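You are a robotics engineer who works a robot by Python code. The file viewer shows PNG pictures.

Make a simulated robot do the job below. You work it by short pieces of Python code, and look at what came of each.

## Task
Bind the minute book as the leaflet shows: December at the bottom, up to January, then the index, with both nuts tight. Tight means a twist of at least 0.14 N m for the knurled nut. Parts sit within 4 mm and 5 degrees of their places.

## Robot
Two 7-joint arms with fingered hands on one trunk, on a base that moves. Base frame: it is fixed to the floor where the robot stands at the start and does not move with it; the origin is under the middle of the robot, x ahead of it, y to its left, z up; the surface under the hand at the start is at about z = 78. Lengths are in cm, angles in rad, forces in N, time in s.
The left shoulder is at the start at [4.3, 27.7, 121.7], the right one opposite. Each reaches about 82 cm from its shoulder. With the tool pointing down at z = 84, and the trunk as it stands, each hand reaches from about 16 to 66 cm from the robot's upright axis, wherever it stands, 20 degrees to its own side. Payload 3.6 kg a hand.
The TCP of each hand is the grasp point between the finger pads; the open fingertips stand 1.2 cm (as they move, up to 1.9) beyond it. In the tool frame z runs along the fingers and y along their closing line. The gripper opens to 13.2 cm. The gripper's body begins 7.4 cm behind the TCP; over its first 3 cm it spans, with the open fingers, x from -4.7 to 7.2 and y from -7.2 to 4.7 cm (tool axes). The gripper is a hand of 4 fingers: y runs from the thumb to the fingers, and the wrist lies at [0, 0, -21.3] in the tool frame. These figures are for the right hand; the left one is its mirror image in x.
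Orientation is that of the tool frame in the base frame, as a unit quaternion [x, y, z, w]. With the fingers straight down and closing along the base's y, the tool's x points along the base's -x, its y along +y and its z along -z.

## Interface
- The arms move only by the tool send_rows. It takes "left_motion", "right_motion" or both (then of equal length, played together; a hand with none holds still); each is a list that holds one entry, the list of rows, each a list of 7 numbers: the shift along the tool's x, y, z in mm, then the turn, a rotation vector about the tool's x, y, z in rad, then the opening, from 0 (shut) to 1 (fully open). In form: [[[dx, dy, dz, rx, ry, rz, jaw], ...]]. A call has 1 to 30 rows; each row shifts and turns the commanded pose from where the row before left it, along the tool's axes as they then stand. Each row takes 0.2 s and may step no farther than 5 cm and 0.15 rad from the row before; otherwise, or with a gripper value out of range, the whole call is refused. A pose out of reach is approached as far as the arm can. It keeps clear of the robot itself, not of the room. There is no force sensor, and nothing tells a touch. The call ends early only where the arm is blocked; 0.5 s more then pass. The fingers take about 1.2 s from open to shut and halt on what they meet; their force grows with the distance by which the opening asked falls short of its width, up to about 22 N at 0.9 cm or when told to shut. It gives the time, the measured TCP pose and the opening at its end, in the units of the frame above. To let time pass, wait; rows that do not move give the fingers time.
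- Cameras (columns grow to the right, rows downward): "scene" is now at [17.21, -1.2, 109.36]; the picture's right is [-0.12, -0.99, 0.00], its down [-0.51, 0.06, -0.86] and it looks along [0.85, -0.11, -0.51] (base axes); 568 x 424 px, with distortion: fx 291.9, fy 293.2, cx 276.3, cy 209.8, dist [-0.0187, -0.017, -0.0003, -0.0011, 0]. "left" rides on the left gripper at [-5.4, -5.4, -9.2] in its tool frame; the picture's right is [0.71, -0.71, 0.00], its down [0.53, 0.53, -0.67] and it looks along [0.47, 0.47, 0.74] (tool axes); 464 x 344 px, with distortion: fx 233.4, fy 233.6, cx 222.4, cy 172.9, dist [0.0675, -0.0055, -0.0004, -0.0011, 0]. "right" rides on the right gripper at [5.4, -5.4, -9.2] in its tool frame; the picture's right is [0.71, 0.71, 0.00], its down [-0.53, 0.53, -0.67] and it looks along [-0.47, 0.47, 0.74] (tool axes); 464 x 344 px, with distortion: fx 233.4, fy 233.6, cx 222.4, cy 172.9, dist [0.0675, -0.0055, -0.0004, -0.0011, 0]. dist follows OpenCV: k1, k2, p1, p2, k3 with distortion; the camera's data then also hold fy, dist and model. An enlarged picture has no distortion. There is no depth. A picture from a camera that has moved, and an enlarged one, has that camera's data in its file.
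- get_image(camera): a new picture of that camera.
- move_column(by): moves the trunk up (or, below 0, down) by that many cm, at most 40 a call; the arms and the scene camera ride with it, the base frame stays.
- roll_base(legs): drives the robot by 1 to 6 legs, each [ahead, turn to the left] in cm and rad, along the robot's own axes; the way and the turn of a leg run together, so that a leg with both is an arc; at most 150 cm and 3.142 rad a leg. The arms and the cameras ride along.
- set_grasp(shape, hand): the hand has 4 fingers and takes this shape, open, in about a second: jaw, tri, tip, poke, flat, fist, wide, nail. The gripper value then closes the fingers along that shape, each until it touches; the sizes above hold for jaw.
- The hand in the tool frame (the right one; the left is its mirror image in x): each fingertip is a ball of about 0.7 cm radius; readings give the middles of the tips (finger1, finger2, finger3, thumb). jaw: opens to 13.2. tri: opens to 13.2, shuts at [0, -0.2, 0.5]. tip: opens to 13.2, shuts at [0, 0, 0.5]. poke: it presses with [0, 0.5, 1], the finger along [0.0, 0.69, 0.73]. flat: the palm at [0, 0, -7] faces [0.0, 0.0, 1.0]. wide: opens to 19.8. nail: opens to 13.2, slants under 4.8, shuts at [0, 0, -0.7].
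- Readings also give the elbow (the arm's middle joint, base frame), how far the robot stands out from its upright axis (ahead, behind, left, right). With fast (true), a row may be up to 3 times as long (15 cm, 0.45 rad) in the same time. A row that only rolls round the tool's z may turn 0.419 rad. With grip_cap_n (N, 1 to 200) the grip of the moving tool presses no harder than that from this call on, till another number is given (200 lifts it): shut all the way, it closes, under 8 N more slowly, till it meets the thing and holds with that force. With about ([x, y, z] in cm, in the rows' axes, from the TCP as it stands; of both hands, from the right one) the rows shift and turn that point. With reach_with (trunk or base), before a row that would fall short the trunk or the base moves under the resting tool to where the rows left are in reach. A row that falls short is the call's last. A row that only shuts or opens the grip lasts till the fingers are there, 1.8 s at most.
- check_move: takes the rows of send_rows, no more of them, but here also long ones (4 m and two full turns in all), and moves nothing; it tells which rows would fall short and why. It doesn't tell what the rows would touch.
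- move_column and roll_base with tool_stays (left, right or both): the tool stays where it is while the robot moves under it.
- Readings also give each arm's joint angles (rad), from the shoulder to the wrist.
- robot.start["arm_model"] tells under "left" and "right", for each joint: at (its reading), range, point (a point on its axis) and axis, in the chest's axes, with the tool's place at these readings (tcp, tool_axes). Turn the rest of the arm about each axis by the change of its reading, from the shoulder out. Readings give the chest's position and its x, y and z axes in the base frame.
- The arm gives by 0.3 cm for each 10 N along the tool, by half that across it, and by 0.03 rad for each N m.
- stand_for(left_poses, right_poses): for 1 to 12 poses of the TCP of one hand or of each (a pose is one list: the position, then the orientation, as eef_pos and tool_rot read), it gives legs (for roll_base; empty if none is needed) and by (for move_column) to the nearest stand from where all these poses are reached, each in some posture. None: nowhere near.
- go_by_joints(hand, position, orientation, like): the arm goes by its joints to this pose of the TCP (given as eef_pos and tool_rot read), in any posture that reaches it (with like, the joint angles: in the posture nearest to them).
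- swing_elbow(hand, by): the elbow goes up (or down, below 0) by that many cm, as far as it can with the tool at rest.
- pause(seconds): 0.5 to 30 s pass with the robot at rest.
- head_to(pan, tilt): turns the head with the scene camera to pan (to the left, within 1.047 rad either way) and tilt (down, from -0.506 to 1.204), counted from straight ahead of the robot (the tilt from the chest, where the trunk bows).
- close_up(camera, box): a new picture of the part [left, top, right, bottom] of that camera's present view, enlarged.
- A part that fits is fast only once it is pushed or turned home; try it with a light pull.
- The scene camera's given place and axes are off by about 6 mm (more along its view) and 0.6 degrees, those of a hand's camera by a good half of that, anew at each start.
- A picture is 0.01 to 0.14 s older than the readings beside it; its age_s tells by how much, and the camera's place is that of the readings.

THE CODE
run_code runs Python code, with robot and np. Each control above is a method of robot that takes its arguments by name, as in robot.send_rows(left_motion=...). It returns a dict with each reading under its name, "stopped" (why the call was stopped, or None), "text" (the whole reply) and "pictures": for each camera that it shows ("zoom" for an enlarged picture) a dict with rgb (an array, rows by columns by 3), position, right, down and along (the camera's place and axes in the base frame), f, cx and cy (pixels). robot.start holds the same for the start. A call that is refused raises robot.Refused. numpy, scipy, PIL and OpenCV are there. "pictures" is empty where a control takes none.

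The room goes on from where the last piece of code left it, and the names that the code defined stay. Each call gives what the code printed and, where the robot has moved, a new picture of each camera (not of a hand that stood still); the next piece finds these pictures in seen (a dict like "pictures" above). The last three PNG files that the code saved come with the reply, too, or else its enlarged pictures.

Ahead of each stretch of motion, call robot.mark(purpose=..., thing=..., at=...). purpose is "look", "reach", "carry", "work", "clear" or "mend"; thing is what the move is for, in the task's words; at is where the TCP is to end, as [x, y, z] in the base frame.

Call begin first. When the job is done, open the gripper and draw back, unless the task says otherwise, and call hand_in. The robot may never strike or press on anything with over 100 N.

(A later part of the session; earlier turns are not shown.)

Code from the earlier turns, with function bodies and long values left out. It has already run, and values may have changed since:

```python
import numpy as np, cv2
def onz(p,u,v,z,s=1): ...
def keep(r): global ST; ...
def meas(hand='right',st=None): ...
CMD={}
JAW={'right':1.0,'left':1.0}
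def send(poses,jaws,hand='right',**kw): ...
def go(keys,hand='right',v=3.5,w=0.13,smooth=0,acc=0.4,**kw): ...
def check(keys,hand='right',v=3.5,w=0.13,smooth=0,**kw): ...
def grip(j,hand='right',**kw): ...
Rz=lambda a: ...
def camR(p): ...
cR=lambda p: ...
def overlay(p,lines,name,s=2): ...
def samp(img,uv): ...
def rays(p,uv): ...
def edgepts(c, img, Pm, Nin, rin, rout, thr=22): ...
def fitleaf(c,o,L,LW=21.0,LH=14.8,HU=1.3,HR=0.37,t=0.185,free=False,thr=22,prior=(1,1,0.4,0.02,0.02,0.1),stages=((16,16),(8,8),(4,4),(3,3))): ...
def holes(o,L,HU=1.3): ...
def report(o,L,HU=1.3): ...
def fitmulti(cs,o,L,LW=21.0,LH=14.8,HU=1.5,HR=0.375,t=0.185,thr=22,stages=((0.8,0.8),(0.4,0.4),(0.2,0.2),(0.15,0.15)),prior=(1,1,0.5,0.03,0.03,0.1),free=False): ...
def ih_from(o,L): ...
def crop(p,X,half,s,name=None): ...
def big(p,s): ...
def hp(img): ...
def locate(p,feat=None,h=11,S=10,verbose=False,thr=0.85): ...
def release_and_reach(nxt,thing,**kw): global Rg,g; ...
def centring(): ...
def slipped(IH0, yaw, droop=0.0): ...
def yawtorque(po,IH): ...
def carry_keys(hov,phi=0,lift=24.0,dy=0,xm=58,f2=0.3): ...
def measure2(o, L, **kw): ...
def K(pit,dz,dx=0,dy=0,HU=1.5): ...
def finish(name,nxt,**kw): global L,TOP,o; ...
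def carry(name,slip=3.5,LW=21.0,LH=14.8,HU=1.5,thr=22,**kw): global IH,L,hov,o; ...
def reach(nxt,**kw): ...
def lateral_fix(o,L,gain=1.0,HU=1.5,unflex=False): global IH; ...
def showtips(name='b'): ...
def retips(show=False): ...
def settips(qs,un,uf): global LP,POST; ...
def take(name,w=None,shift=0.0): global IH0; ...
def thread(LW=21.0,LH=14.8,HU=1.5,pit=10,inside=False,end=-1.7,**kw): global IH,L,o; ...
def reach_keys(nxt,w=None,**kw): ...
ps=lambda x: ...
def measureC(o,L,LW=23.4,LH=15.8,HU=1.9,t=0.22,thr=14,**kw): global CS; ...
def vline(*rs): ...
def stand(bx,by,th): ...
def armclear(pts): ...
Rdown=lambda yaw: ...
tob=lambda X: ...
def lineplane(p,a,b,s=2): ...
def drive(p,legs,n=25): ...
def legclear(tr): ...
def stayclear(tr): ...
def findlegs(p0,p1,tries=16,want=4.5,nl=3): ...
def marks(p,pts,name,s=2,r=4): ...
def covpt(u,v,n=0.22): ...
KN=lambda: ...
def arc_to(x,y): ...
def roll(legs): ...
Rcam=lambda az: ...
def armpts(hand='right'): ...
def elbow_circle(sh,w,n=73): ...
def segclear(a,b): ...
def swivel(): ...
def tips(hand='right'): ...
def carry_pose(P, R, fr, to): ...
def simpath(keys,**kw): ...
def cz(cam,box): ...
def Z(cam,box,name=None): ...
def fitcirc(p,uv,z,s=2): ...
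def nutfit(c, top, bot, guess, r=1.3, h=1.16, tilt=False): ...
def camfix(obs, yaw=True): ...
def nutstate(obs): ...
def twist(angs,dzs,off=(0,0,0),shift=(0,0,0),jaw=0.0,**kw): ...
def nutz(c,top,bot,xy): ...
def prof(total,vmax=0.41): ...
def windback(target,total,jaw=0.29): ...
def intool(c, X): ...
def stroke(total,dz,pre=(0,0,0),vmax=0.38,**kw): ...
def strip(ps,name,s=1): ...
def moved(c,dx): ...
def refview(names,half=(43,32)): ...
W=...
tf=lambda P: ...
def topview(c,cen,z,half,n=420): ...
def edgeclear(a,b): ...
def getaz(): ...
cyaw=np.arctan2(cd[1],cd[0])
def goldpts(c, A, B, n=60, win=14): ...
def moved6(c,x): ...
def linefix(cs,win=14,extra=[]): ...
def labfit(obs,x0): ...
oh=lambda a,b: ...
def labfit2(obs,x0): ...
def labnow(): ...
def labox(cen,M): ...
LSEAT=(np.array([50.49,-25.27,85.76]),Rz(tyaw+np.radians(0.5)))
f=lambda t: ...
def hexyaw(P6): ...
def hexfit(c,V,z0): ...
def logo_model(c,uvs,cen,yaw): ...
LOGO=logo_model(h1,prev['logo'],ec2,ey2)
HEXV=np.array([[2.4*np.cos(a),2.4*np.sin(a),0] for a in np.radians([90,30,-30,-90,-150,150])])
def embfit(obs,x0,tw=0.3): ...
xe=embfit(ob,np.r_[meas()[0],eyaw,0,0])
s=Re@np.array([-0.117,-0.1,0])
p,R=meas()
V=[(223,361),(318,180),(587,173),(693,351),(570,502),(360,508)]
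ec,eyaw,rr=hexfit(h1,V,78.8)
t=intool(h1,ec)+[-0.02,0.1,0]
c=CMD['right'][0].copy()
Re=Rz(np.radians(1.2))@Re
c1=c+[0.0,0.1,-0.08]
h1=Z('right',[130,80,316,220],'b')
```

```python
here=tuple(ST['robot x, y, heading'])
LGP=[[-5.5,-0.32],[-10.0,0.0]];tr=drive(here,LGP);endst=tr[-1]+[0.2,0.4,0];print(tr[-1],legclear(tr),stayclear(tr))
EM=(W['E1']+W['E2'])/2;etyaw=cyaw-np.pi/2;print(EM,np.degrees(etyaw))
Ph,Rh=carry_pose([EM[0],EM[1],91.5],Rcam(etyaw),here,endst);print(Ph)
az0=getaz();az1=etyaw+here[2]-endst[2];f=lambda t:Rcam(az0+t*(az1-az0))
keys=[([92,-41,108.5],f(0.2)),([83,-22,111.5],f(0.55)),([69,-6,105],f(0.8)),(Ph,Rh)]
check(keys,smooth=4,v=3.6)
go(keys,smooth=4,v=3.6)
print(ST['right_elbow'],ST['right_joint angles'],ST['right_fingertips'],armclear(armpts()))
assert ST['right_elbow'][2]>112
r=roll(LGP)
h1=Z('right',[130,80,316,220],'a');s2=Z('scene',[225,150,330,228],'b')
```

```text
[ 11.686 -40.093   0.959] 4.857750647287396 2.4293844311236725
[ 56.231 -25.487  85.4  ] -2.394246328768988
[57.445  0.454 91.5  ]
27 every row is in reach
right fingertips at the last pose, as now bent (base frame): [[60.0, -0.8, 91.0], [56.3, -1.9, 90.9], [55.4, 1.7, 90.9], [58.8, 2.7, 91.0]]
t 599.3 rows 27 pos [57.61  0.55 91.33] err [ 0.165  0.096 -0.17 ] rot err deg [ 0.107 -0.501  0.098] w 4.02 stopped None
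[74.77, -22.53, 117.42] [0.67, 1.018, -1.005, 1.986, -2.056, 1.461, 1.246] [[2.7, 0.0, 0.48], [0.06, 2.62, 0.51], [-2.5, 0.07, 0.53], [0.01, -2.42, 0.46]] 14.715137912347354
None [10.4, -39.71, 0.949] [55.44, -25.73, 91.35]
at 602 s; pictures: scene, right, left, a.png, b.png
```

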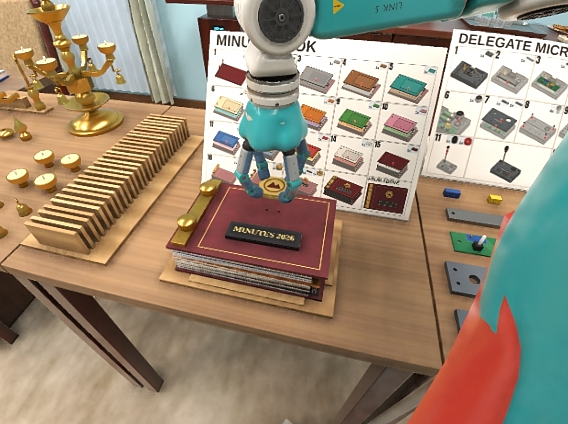

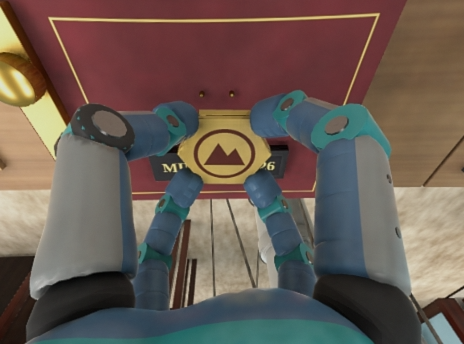

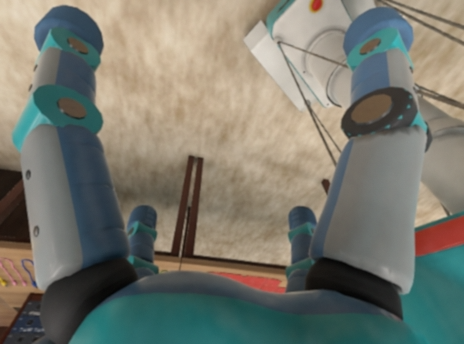

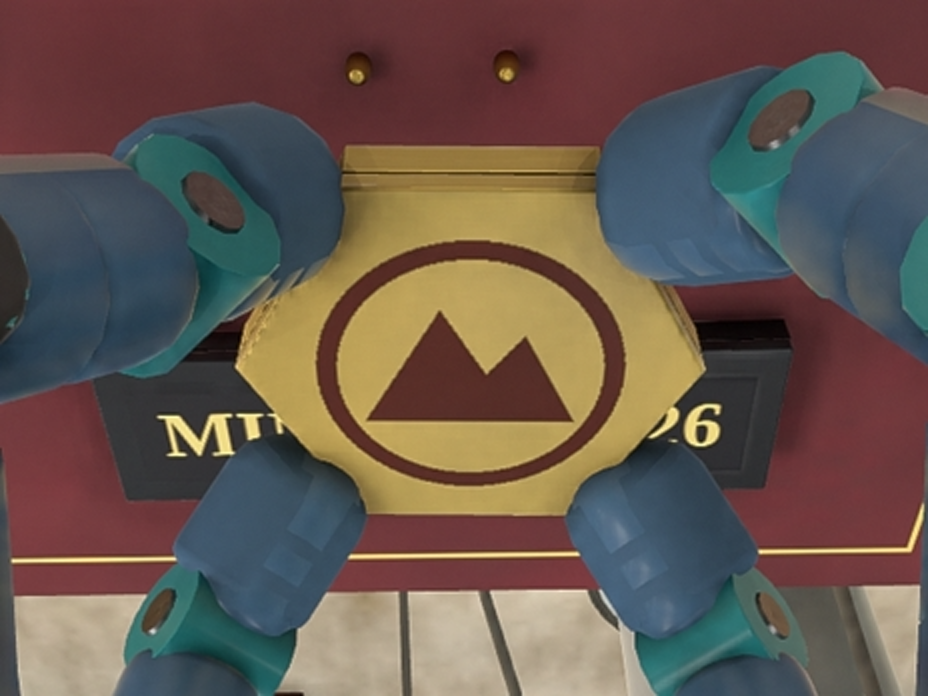

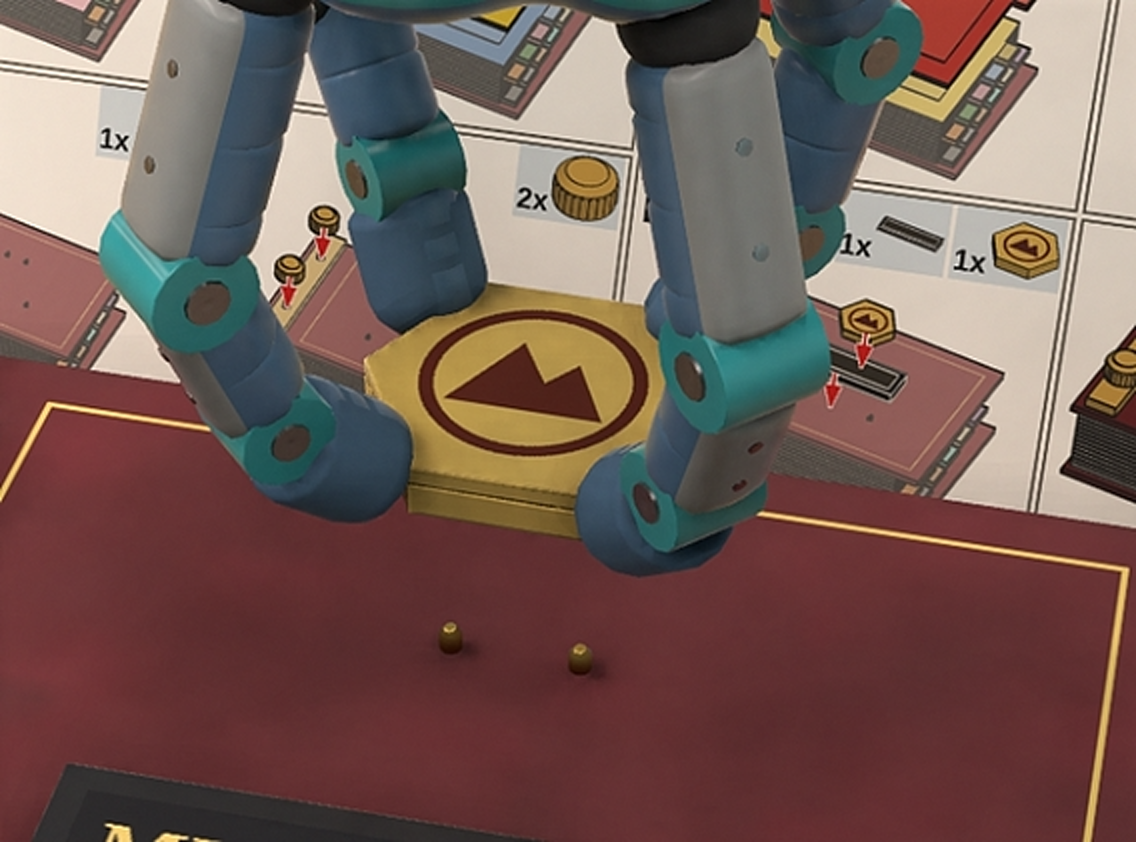

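```python
EB=([30,0,190,120],[270,0,430,120],[110,130,270,250],[220,130,380,250],[150,0,310,120])
qs=[Z('right',b) for b in EB];xh=linefix(qs,win=28)
s1=Z('scene',[185,160,355,288]);xs=linefix([s1,s2],win=10)
hm=moved6(h1,xh);sm=moved6(s2,xs)
print('pins hand',onz(hm,357,76,85.4,2),onz(hm,506,73,85.4,2),'scene',onz(sm,450,628,85.4,2),onz(sm,580,650,85.4,2),'W',W['E1'],W['E2'])
oh_=[(hm,*uv,X) for uv,X in zip([(367,420),(440,310),(487,374),(525,337),(574,421)],LOGO)]+[(hm,235,369,HEXV[0]),(hm,705,369,HEXV[3])]
os_=[(sm,*uv,X) for uv,X in zip([(444,397),(526,343),(548,383),(580,366),(601,422)],LOGO)]
x0=np.r_[meas()[0],etyaw,0,0]
xa=embfit(oh_,x0);xl=embfit(oh_+os_,x0)
print(meas()[0],intool(h1,np.array(h1['position'])+camR(h1)@camR(hm).T@(xl[:3]-np.array(hm['position']))))
```

```text
Counter({('FL', 'FR'): 138, ('NL', 'NR'): 82, ('NR', 'FR'): 45, ('NL', 'FL'): 41}) rms 0.001 [ 0.181  0.003 -0.113] [0.002 0.243 0.301]
Counter({('NR', 'FR'): 163, ('NL', 'FL'): 131, ('NL', 'NR'): 120, ('FL', 'FR'): 105}) rms 0.0064 [ 0.334 -0.166  0.025] [-0.037  0.132  0.293]
pins hand [ 56.334 -24.492  85.4  ] [ 56.267 -26.465  85.4  ] scene [ 56.246 -24.518  85.4  ] [ 56.144 -26.514  85.4  ] W [ 56.274 -24.483  85.4  ] [ 56.187 -26.492  85.4  ]
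[ 55.518 -25.892  90.832] [-3.122 -0.258 -0.631] res 0.012
[ 55.593 -25.909  90.926] [-3.287 -0.022 -0.145] res 0.046
[ 55.44 -25.73  91.35] [ 0.141 -0.144  0.287]
at 602 s; pictures: 1113_zoom.png, 1114_zoom.png, 1115_zoom.png
```

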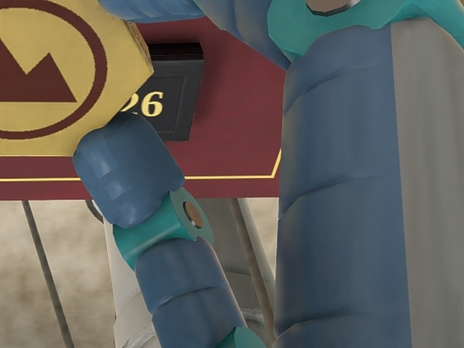

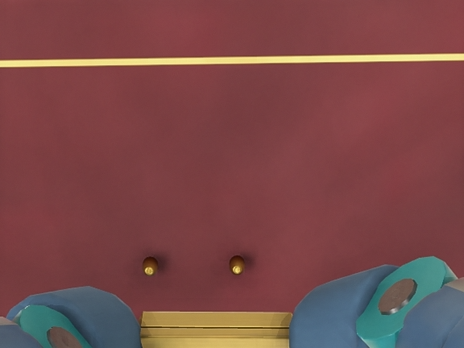

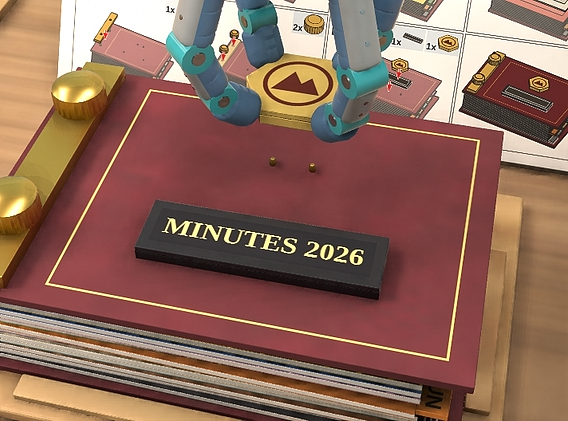

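```python
EM=np.array([56.27,-25.495,85.33]);LOGO=LOGO*0.992;HEXV=HEXV*0.992
ECAM=camR(hm).T@(xl[:3]-np.array(hm['position']));EROT=camR(hm).T@Rz(np.radians(-3.18))
p,R=meas();Re=Rcam(getaz()+etyaw+np.radians(3.18))
T=p+np.r_[EM[:2]-xl[:2],-4.5]
go([(T+[0,0,1.2],Re),(T,Re)],v=1.4,smooth=0.6)
def embnow(name='a'):
    global h1,sm,s2,hm
    qs=[Z('right',b) for b in ([0,0,160,120],[304,0,464,120],[110,150,270,270],[220,150,380,270],[150,0,310,120])];xh=linefix(qs,win=30)
    h1=Z('right',[130,80,316,220]);hm=moved6(h1,xh)
    cen=np.array(hm['position'])+camR(hm)@ECAM;M=camR(hm)@EROT
    print('emblem',cen,'to go',EM[:2]-cen[:2],'bottom',round(cen[2]-0.78,2),'yaw err',np.degrees(etyaw-np.arctan2(M[1,0],M[0,0])).round(2),'tilt',np.degrees(M[:2,2]))
    s1=Z('scene',[185,160,355,288]);s2=Z('scene',[228,172,323,243]);xs=linefix([s1,s2],win=10);sm=moved6(s2,xs)
    return cen,M
def embox(cen,M): return [(cen+np.r_[HEXV,HEXV[:1]]@M.T-[0,0,h],col) for h,col in [(0,(0,255,0)),(0.78,(0,255,255))]]+[(cen+np.r_[LOGO,LOGO[:1]]@M.T,(0,255,0))]
cen,M=embnow();overlay(sm,embox(cen,M),'a');overlay(hm,embox(cen,M),'b')
```

```text
t 603.6 rows 5 pos [ 56.27 -25.42  86.76] err [ 0.153 -0.104 -0.09 ] rot err deg [ 0.315 -0.138 -0.019] w 4.04 stopped None
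Counter({('FL', 'FR'): 115, ('NL', 'NR'): 85, ('NL', 'FL'): 25, ('NR', 'FR'): 25}) rms 0.0052 [ 0.018 -0.091 -0.234] [-0.092  0.211  0.423]
emblem [ 56.282 -25.602  86.344] to go [-0.012  0.107] bottom 85.56 yaw err -0.02 tilt [ 0.206 -0.455]
Counter({('FL', 'FR'): 136, ('NL', 'NR'): 120, ('NR', 'FR'): 120, ('NL', 'FL'): 120}) rms 0.0055 [ 0.32  -0.145  0.044] [-0.052  0.144  0.277]
at 604 s; pictures: scene, right, a.png, b.png
```

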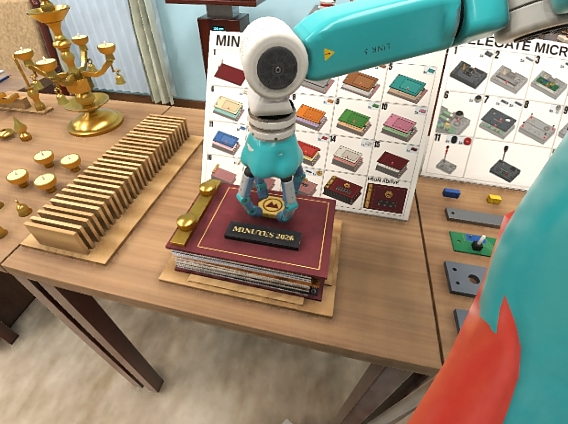

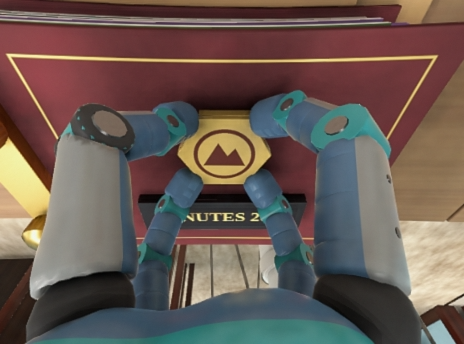

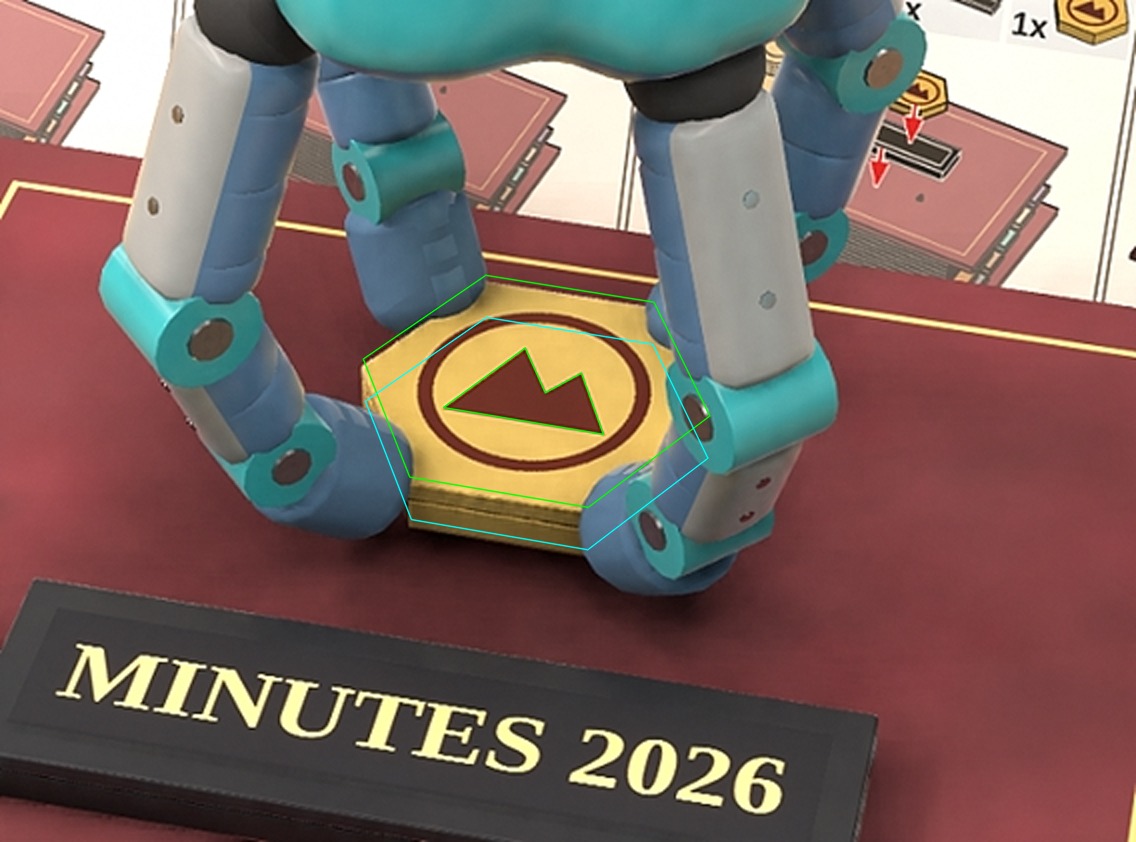

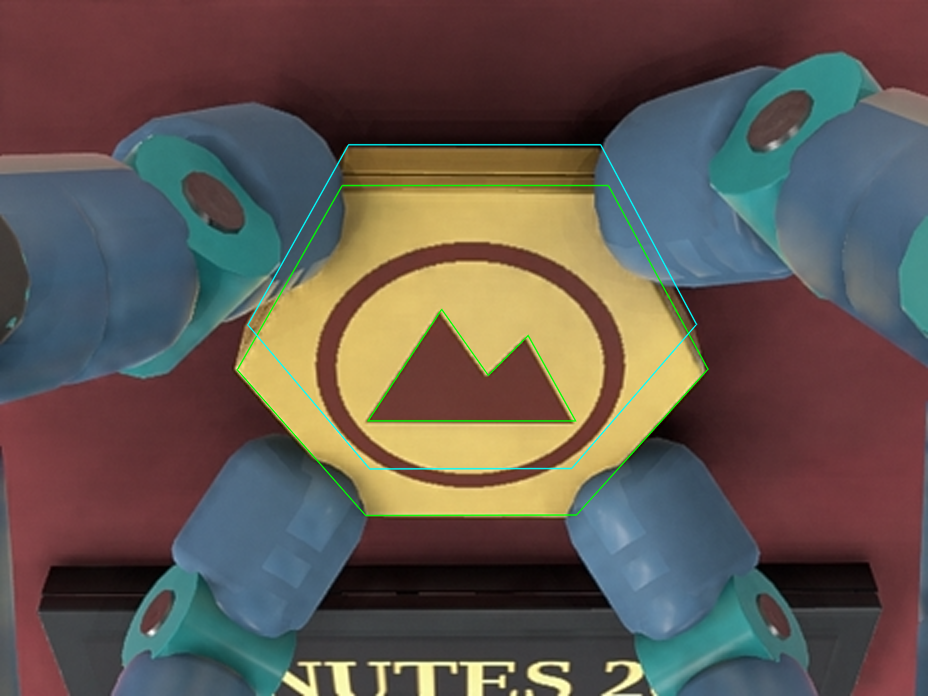

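```python
print(CMD['right'], JAW, meas())
```

```text
(array([ 56.117, -25.316,  86.85 ]), array([[ 0.677, -0.736,  0.   ],
       [-0.736, -0.677, -0.   ],
       [ 0.   ,  0.   , -1.   ]])) {'right': 0.0, 'left': 1.0} (array([ 56.27, -25.42,  86.76]), array([[ 0.677, -0.736,  0.002],
       [-0.736, -0.677,  0.005],
       [-0.002, -0.005, -1.   ]]))
at 604 s; pictures: none, as the robot has not moved
```

```python
c=CMD['right'][0].copy(); R=CMD['right'][1]; s=np.array([0.02,0.09,0])
poses=[(c+s*min(1,(i+1)/2)+np.array([0,0,-d]),R) for i,d in enumerate([0.05,0.17,0.32,0.44,0.52])]
send(poses,[0]*5)
cen,M=embnow()
overlay(sm,embox(cen,M),'a')
overlay(hm,embox(cen,M),'b')
```

```text
t 605.1 rows 5 pos [ 56.09 -25.28  86.31] err [-0.047 -0.054 -0.02 ] rot err deg [ 0.164 -0.197 -0.019] w 4.03 stopped None
Counter({('FL', 'FR'): 115, ('NL', 'NR'): 80, ('NL', 'FL'): 24, ('NR', 'FR'): 24}) rms 0.003 [ 0.139  0.006 -0.258] [-0.017  0.05   0.426]
emblem [ 56.285 -25.459  85.941] to go [-0.015 -0.036] bottom 85.16 yaw err -0.1 tilt [ 0.134 -0.432]
Counter({('FL', 'FR'): 136, ('NL', 'NR'): 120, ('NR', 'FR'): 120, ('NL', 'FL'): 120}) rms 0.0055 [ 0.365 -0.188  0.049] [-0.058  0.153  0.358]
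at 605 s; pictures: scene, right, a.png, b.png
```

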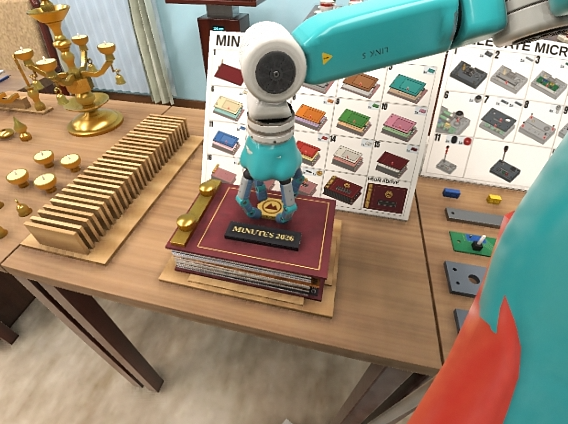

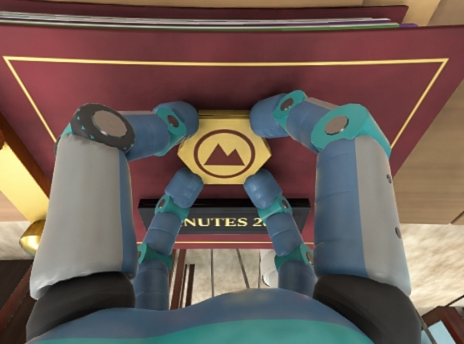

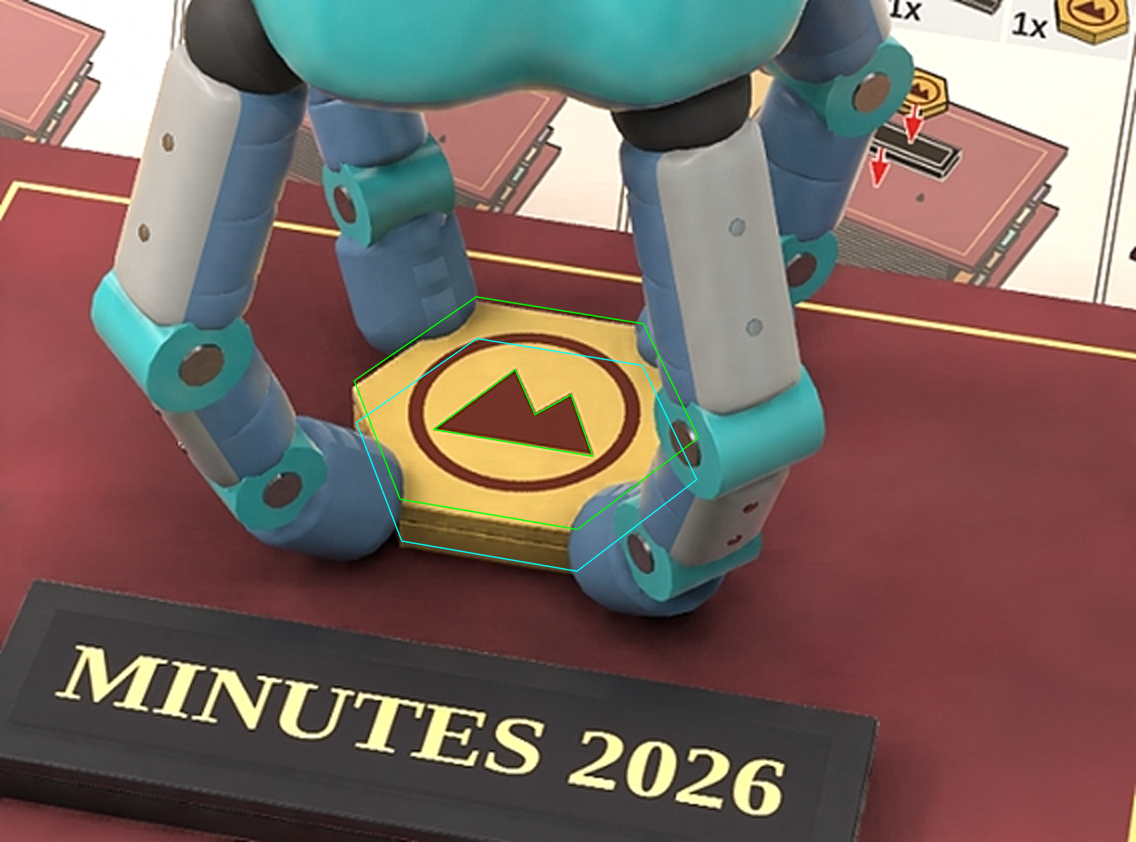

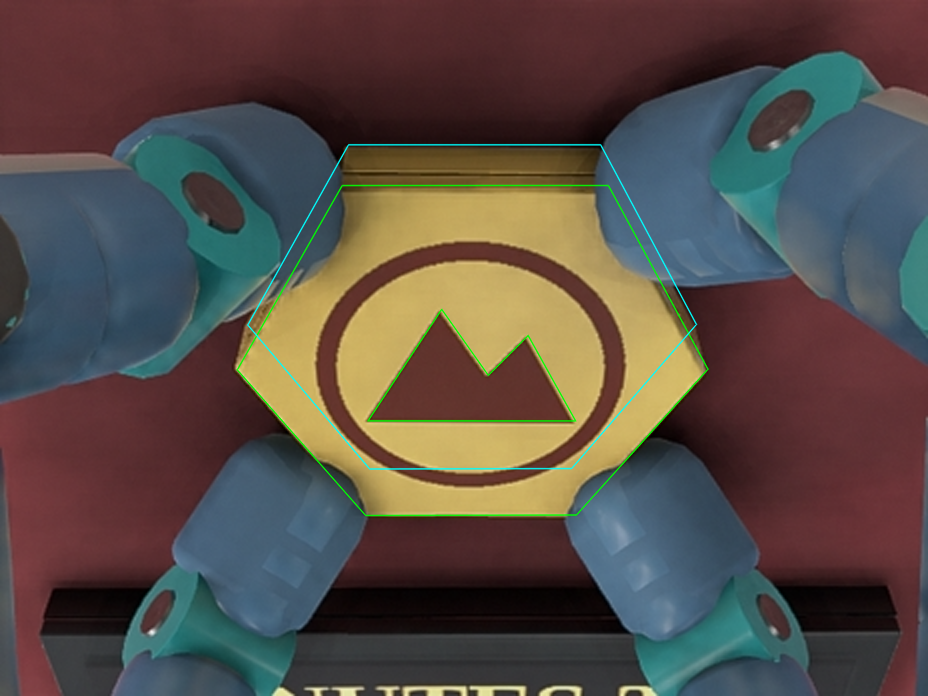

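```python
c=CMD['right'][0].copy(); R=CMD['right'][1]
robot.mark(purpose='work',thing='emblem',at=[56.2,-25.4,86.2])
grip(0.42)
xy=c[:2]+np.array([0.04,-0.1])
send([(np.r_[c[:2],86.8],R),(np.r_[(c[:2]+xy)/2,87.6],R),(np.r_[xy,88.2],R)],[0.42,0.42,0.42])
grip(0.0,grip_cap_n=12)
s1=Z('scene',[185,160,355,288]);s2=Z('scene',[228,172,323,243]);xs=linefix([s1,s2],win=10);sm=moved6(s2,xs)
overlay(sm,embox(np.r_[EM[:2],85.78],Rz(etyaw)),'a')
print(tips())
```

```text
t 606.3 rows 1 pos [ 55.98 -25.35  86.34] err [-0.157 -0.124  0.01 ] rot err deg [ 0.164 -0.197 -0.019] w 5.53 stopped None
t 607.2 rows 3 pos [ 56.23 -25.54  87.99] err [ 0.053 -0.214 -0.21 ] rot err deg [ 0.164 -0.197 -0.17 ] w 5.58 stopped None
t 609.9 rows 1 pos [ 56.21 -25.5   87.97] err [ 0.033 -0.174 -0.23 ] rot err deg [ 0.164 -0.197 -0.019] w 0.0 stopped None
Counter({('FL', 'FR'): 124, ('NL', 'NR'): 120, ('NR', 'FR'): 120, ('NL', 'FL'): 120}) rms 0.0054 [ 0.373 -0.203  0.045] [-0.061  0.146  0.372]
[[ 56.809 -26.131  87.18 ]
 [ 55.714 -25.902  87.247]
 [ 55.64  -24.802  87.24 ]
 [ 56.639 -25.119  87.273]]
at 611 s; pictures: scene, right, a.png
```

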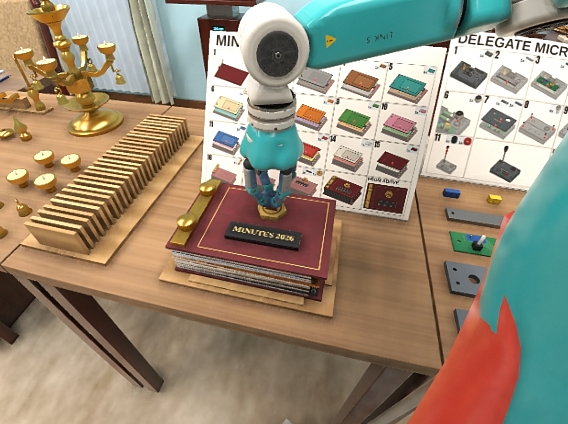

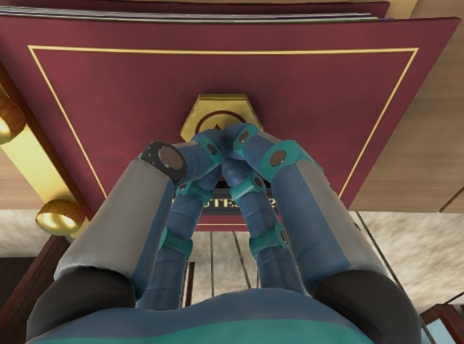

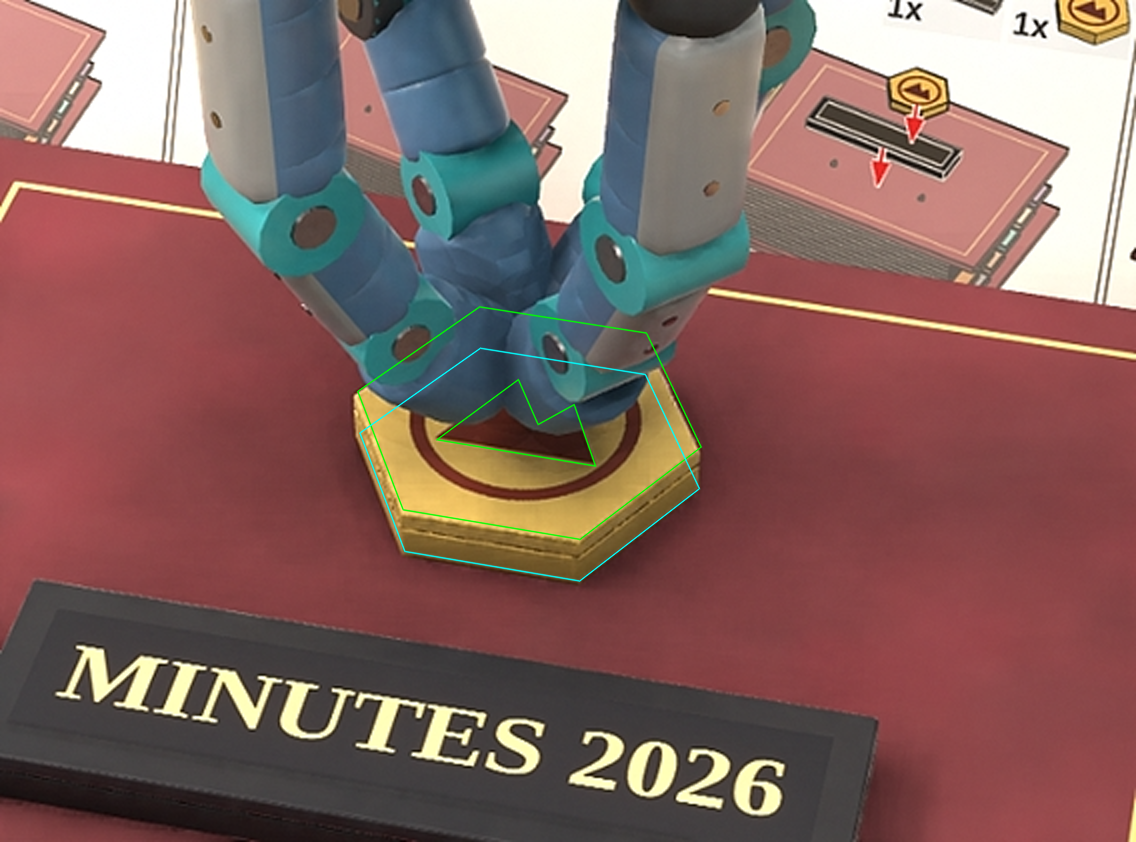

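```python
c=CMD['right'][0].copy(); R=CMD['right'][1]
xy=c[:2]+np.array([0.02,0.0])
send([(np.r_[xy,z],R) for z in (87.7,87.2,86.8,86.45,86.2,86.1,86.1)],[0]*7)
s1=Z('scene',[185,160,355,288]);s2=Z('scene',[228,172,323,243]);xs=linefix([s1,s2],win=10);sm=moved6(s2,xs)
overlay(sm,embox(np.r_[EM[:2],85.78],Rz(etyaw)),'a')
print(tips())
```

```text
t 614.2 rows 7 pos [ 56.2  -25.41  87.1 ] err [ 0.003 -0.084  1.   ] rot err deg [ 0.013 -0.256 -0.17 ] w 0.0 stopped None
Counter({('NL', 'FL'): 120, ('NL', 'NR'): 119, ('NR', 'FR'): 119, ('FL', 'FR'): 80}) rms 0.0044 [ 0.265 -0.095  0.044] [-0.294 -0.016  0.356]
[[ 56.605 -25.909  86.482]
 [ 55.82  -25.733  86.588]
 [ 55.754 -24.979  86.628]
 [ 56.523 -25.198  86.541]]
at 614 s; pictures: scene, right, a.png
```

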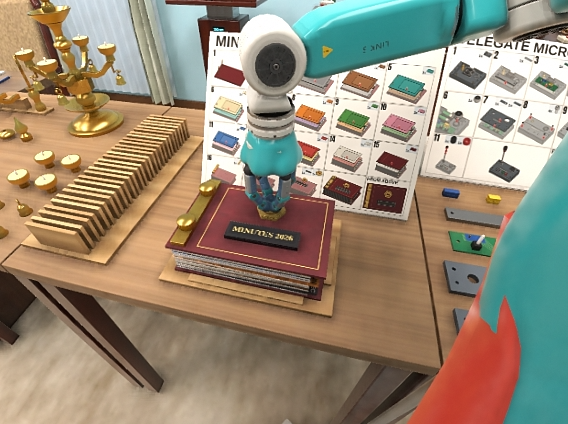

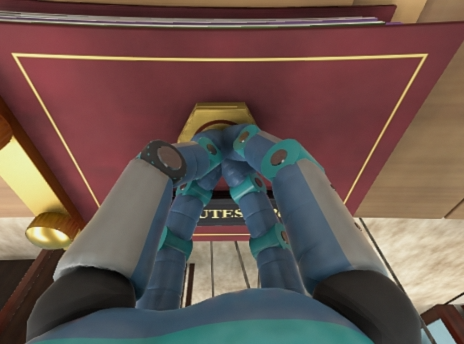

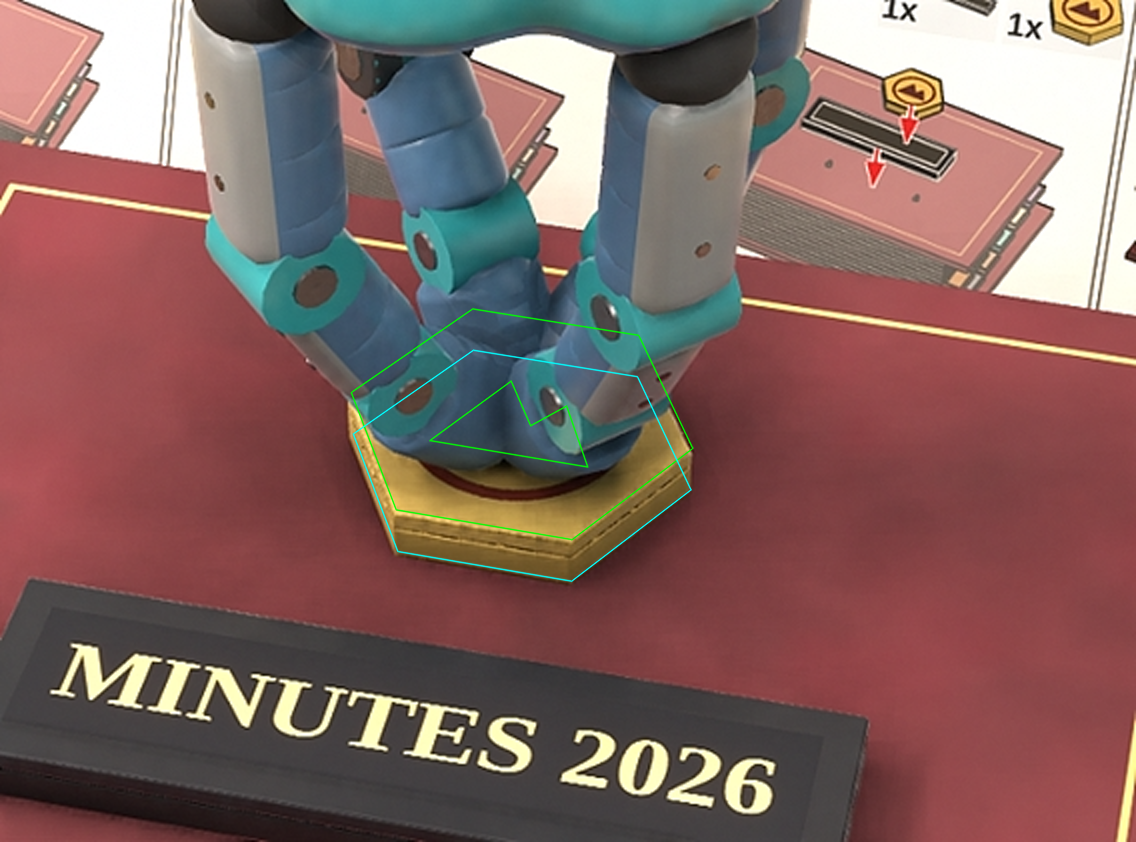

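```python
c=CMD['right'][0].copy(); R=CMD['right'][1]
xy=c[:2]+np.array([0.03,-0.03])
robot.mark(purpose='work',thing='emblem (light pull to try it)',at=[56.25,-25.45,86.9])
send([(np.r_[xy,z],R) for z in (86.8,87.5,87.8)],[0,0,0])
grip(0.44)
send([(np.r_[xy,z],R) for z in (87.3,86.8,86.5,86.44)],[0.44]*4)
grip(0.0,grip_cap_n=3)
cen0,M0=embnow()
overlay(sm,embox(np.r_[EM[:2],85.78],Rz(etyaw)),'a')
send([(np.r_[xy,z],R) for z in (86.6,86.8,86.95)],[0]*3)
s1=Z('scene',[185,160,355,288]);s2=Z('scene',[228,172,323,243]);xs=linefix([s1,s2],win=10);sm=moved6(s2,xs)
overlay(sm,embox(np.r_[EM[:2],85.78],Rz(etyaw)),'b')
```

```text
t 615.2 rows 3 pos [ 56.28 -25.49  87.65] err [ 0.053 -0.134 -0.15 ] rot err deg [ 0.046  0.105 -0.17 ] w 0.0 stopped None
t 616.4 rows 1 pos [ 56.29 -25.49  87.64] err [ 0.063 -0.134 -0.16 ] rot err deg [ 0.046  0.105 -0.17 ] w 5.77 stopped None
t 617.6 rows 4 pos [ 56.18 -25.4   86.31] err [-0.047 -0.044 -0.13 ] rot err deg [-0.059  0.151 -0.17 ] w 5.76 stopped None
t 619.4 rows 1 pos [ 56.16 -25.36  86.34] err [-0.067 -0.004 -0.1  ] rot err deg [ 0.046  0.105 -0.17 ] w 4.09 stopped None
Counter({('FL', 'FR'): 116, ('NL', 'NR'): 81, ('NL', 'FL'): 23, ('NR', 'FR'): 23}) rms 0.0012 [ 0.124 -0.01  -0.198] [-0.078  0.19   0.38 ]
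emblem [ 56.314 -25.536  85.965] to go [-0.044  0.041] bottom 85.18 yaw err -0.02 tilt [ 0.475 -0.31 ]
Counter({('FL', 'FR'): 138, ('NL', 'NR'): 120, ('NR', 'FR'): 120, ('NL', 'FL'): 120}) rms 0.0054 [ 0.35  -0.202  0.046] [-0.067  0.144  0.335]
t 620.4 rows 3 pos [ 56.25 -25.43  86.95] err [ 0.023 -0.074  0.   ] rot err deg [-0.013  0.256 -0.17 ] w 3.82 stopped None
Counter({('NL', 'FL'): 120, ('NR', 'FR'): 119, ('FL', 'FR'): 91, ('NL', 'NR'): 86}) rms 0.0038 [ 0.477 -0.36   0.047] [-0.031  0.162  0.718]
at 621 s; pictures: scene, right, a.png, b.png
```

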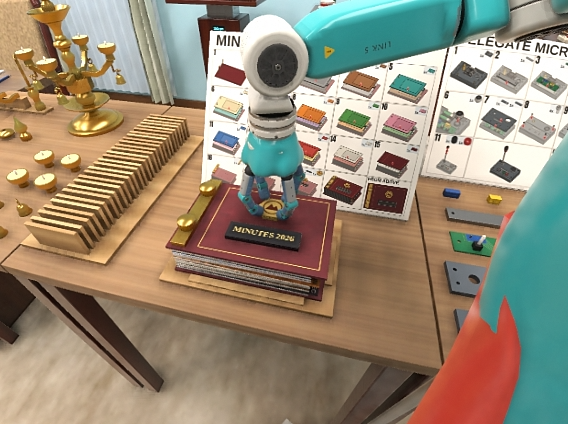

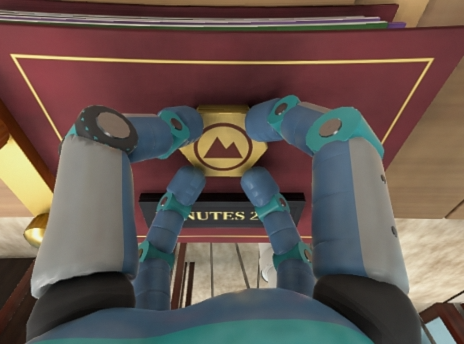

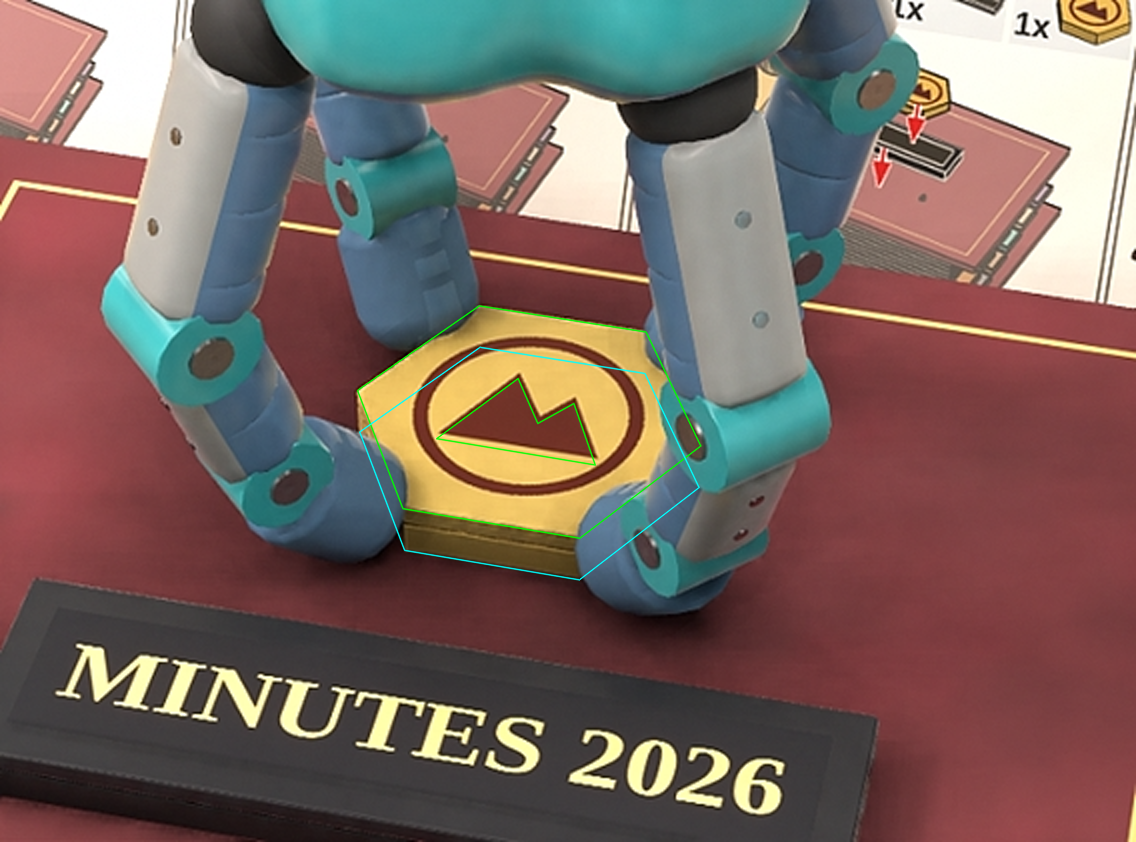

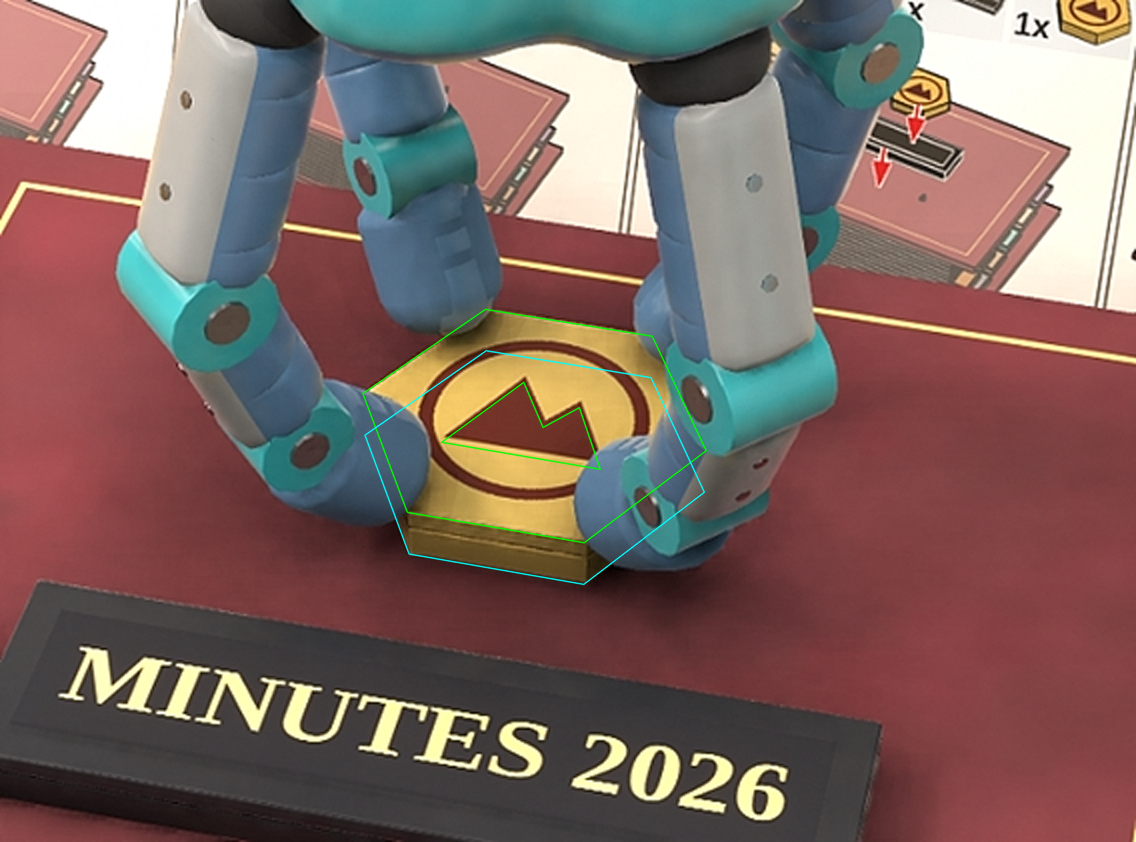

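```python
qs=[Z('right',b) for b in ([0,0,160,120],[304,0,464,120],[110,150,270,270],[220,150,380,270],[150,0,310,120])];xh=linefix(qs,win=30)
h1=Z('right',[130,80,316,220]);hm=moved6(h1,xh)
overlay(hm,embox(np.r_[EM[:2],85.78],Rz(etyaw)),'a')
s3=Z('scene',[248,190,298,227]);sm3=moved6(s3,xs)
overlay(sm3,embox(np.r_[EM[:2],85.78],Rz(etyaw))+labox(*LSEAT),'b')
overlay(moved6(s1,xs),embox(np.r_[EM[:2],85.78],Rz(etyaw))+labox(*LSEAT),'c')
```

```text
Counter({('FL', 'FR'): 115, ('NL', 'NR'): 82, ('NR', 'FR'): 26, ('NL', 'FL'): 25}) rms 0.0029 [ 0.125  0.061 -0.164] [-0.176  0.152  0.769]
at 625 s; pictures: a.png, b.png, c.png
```

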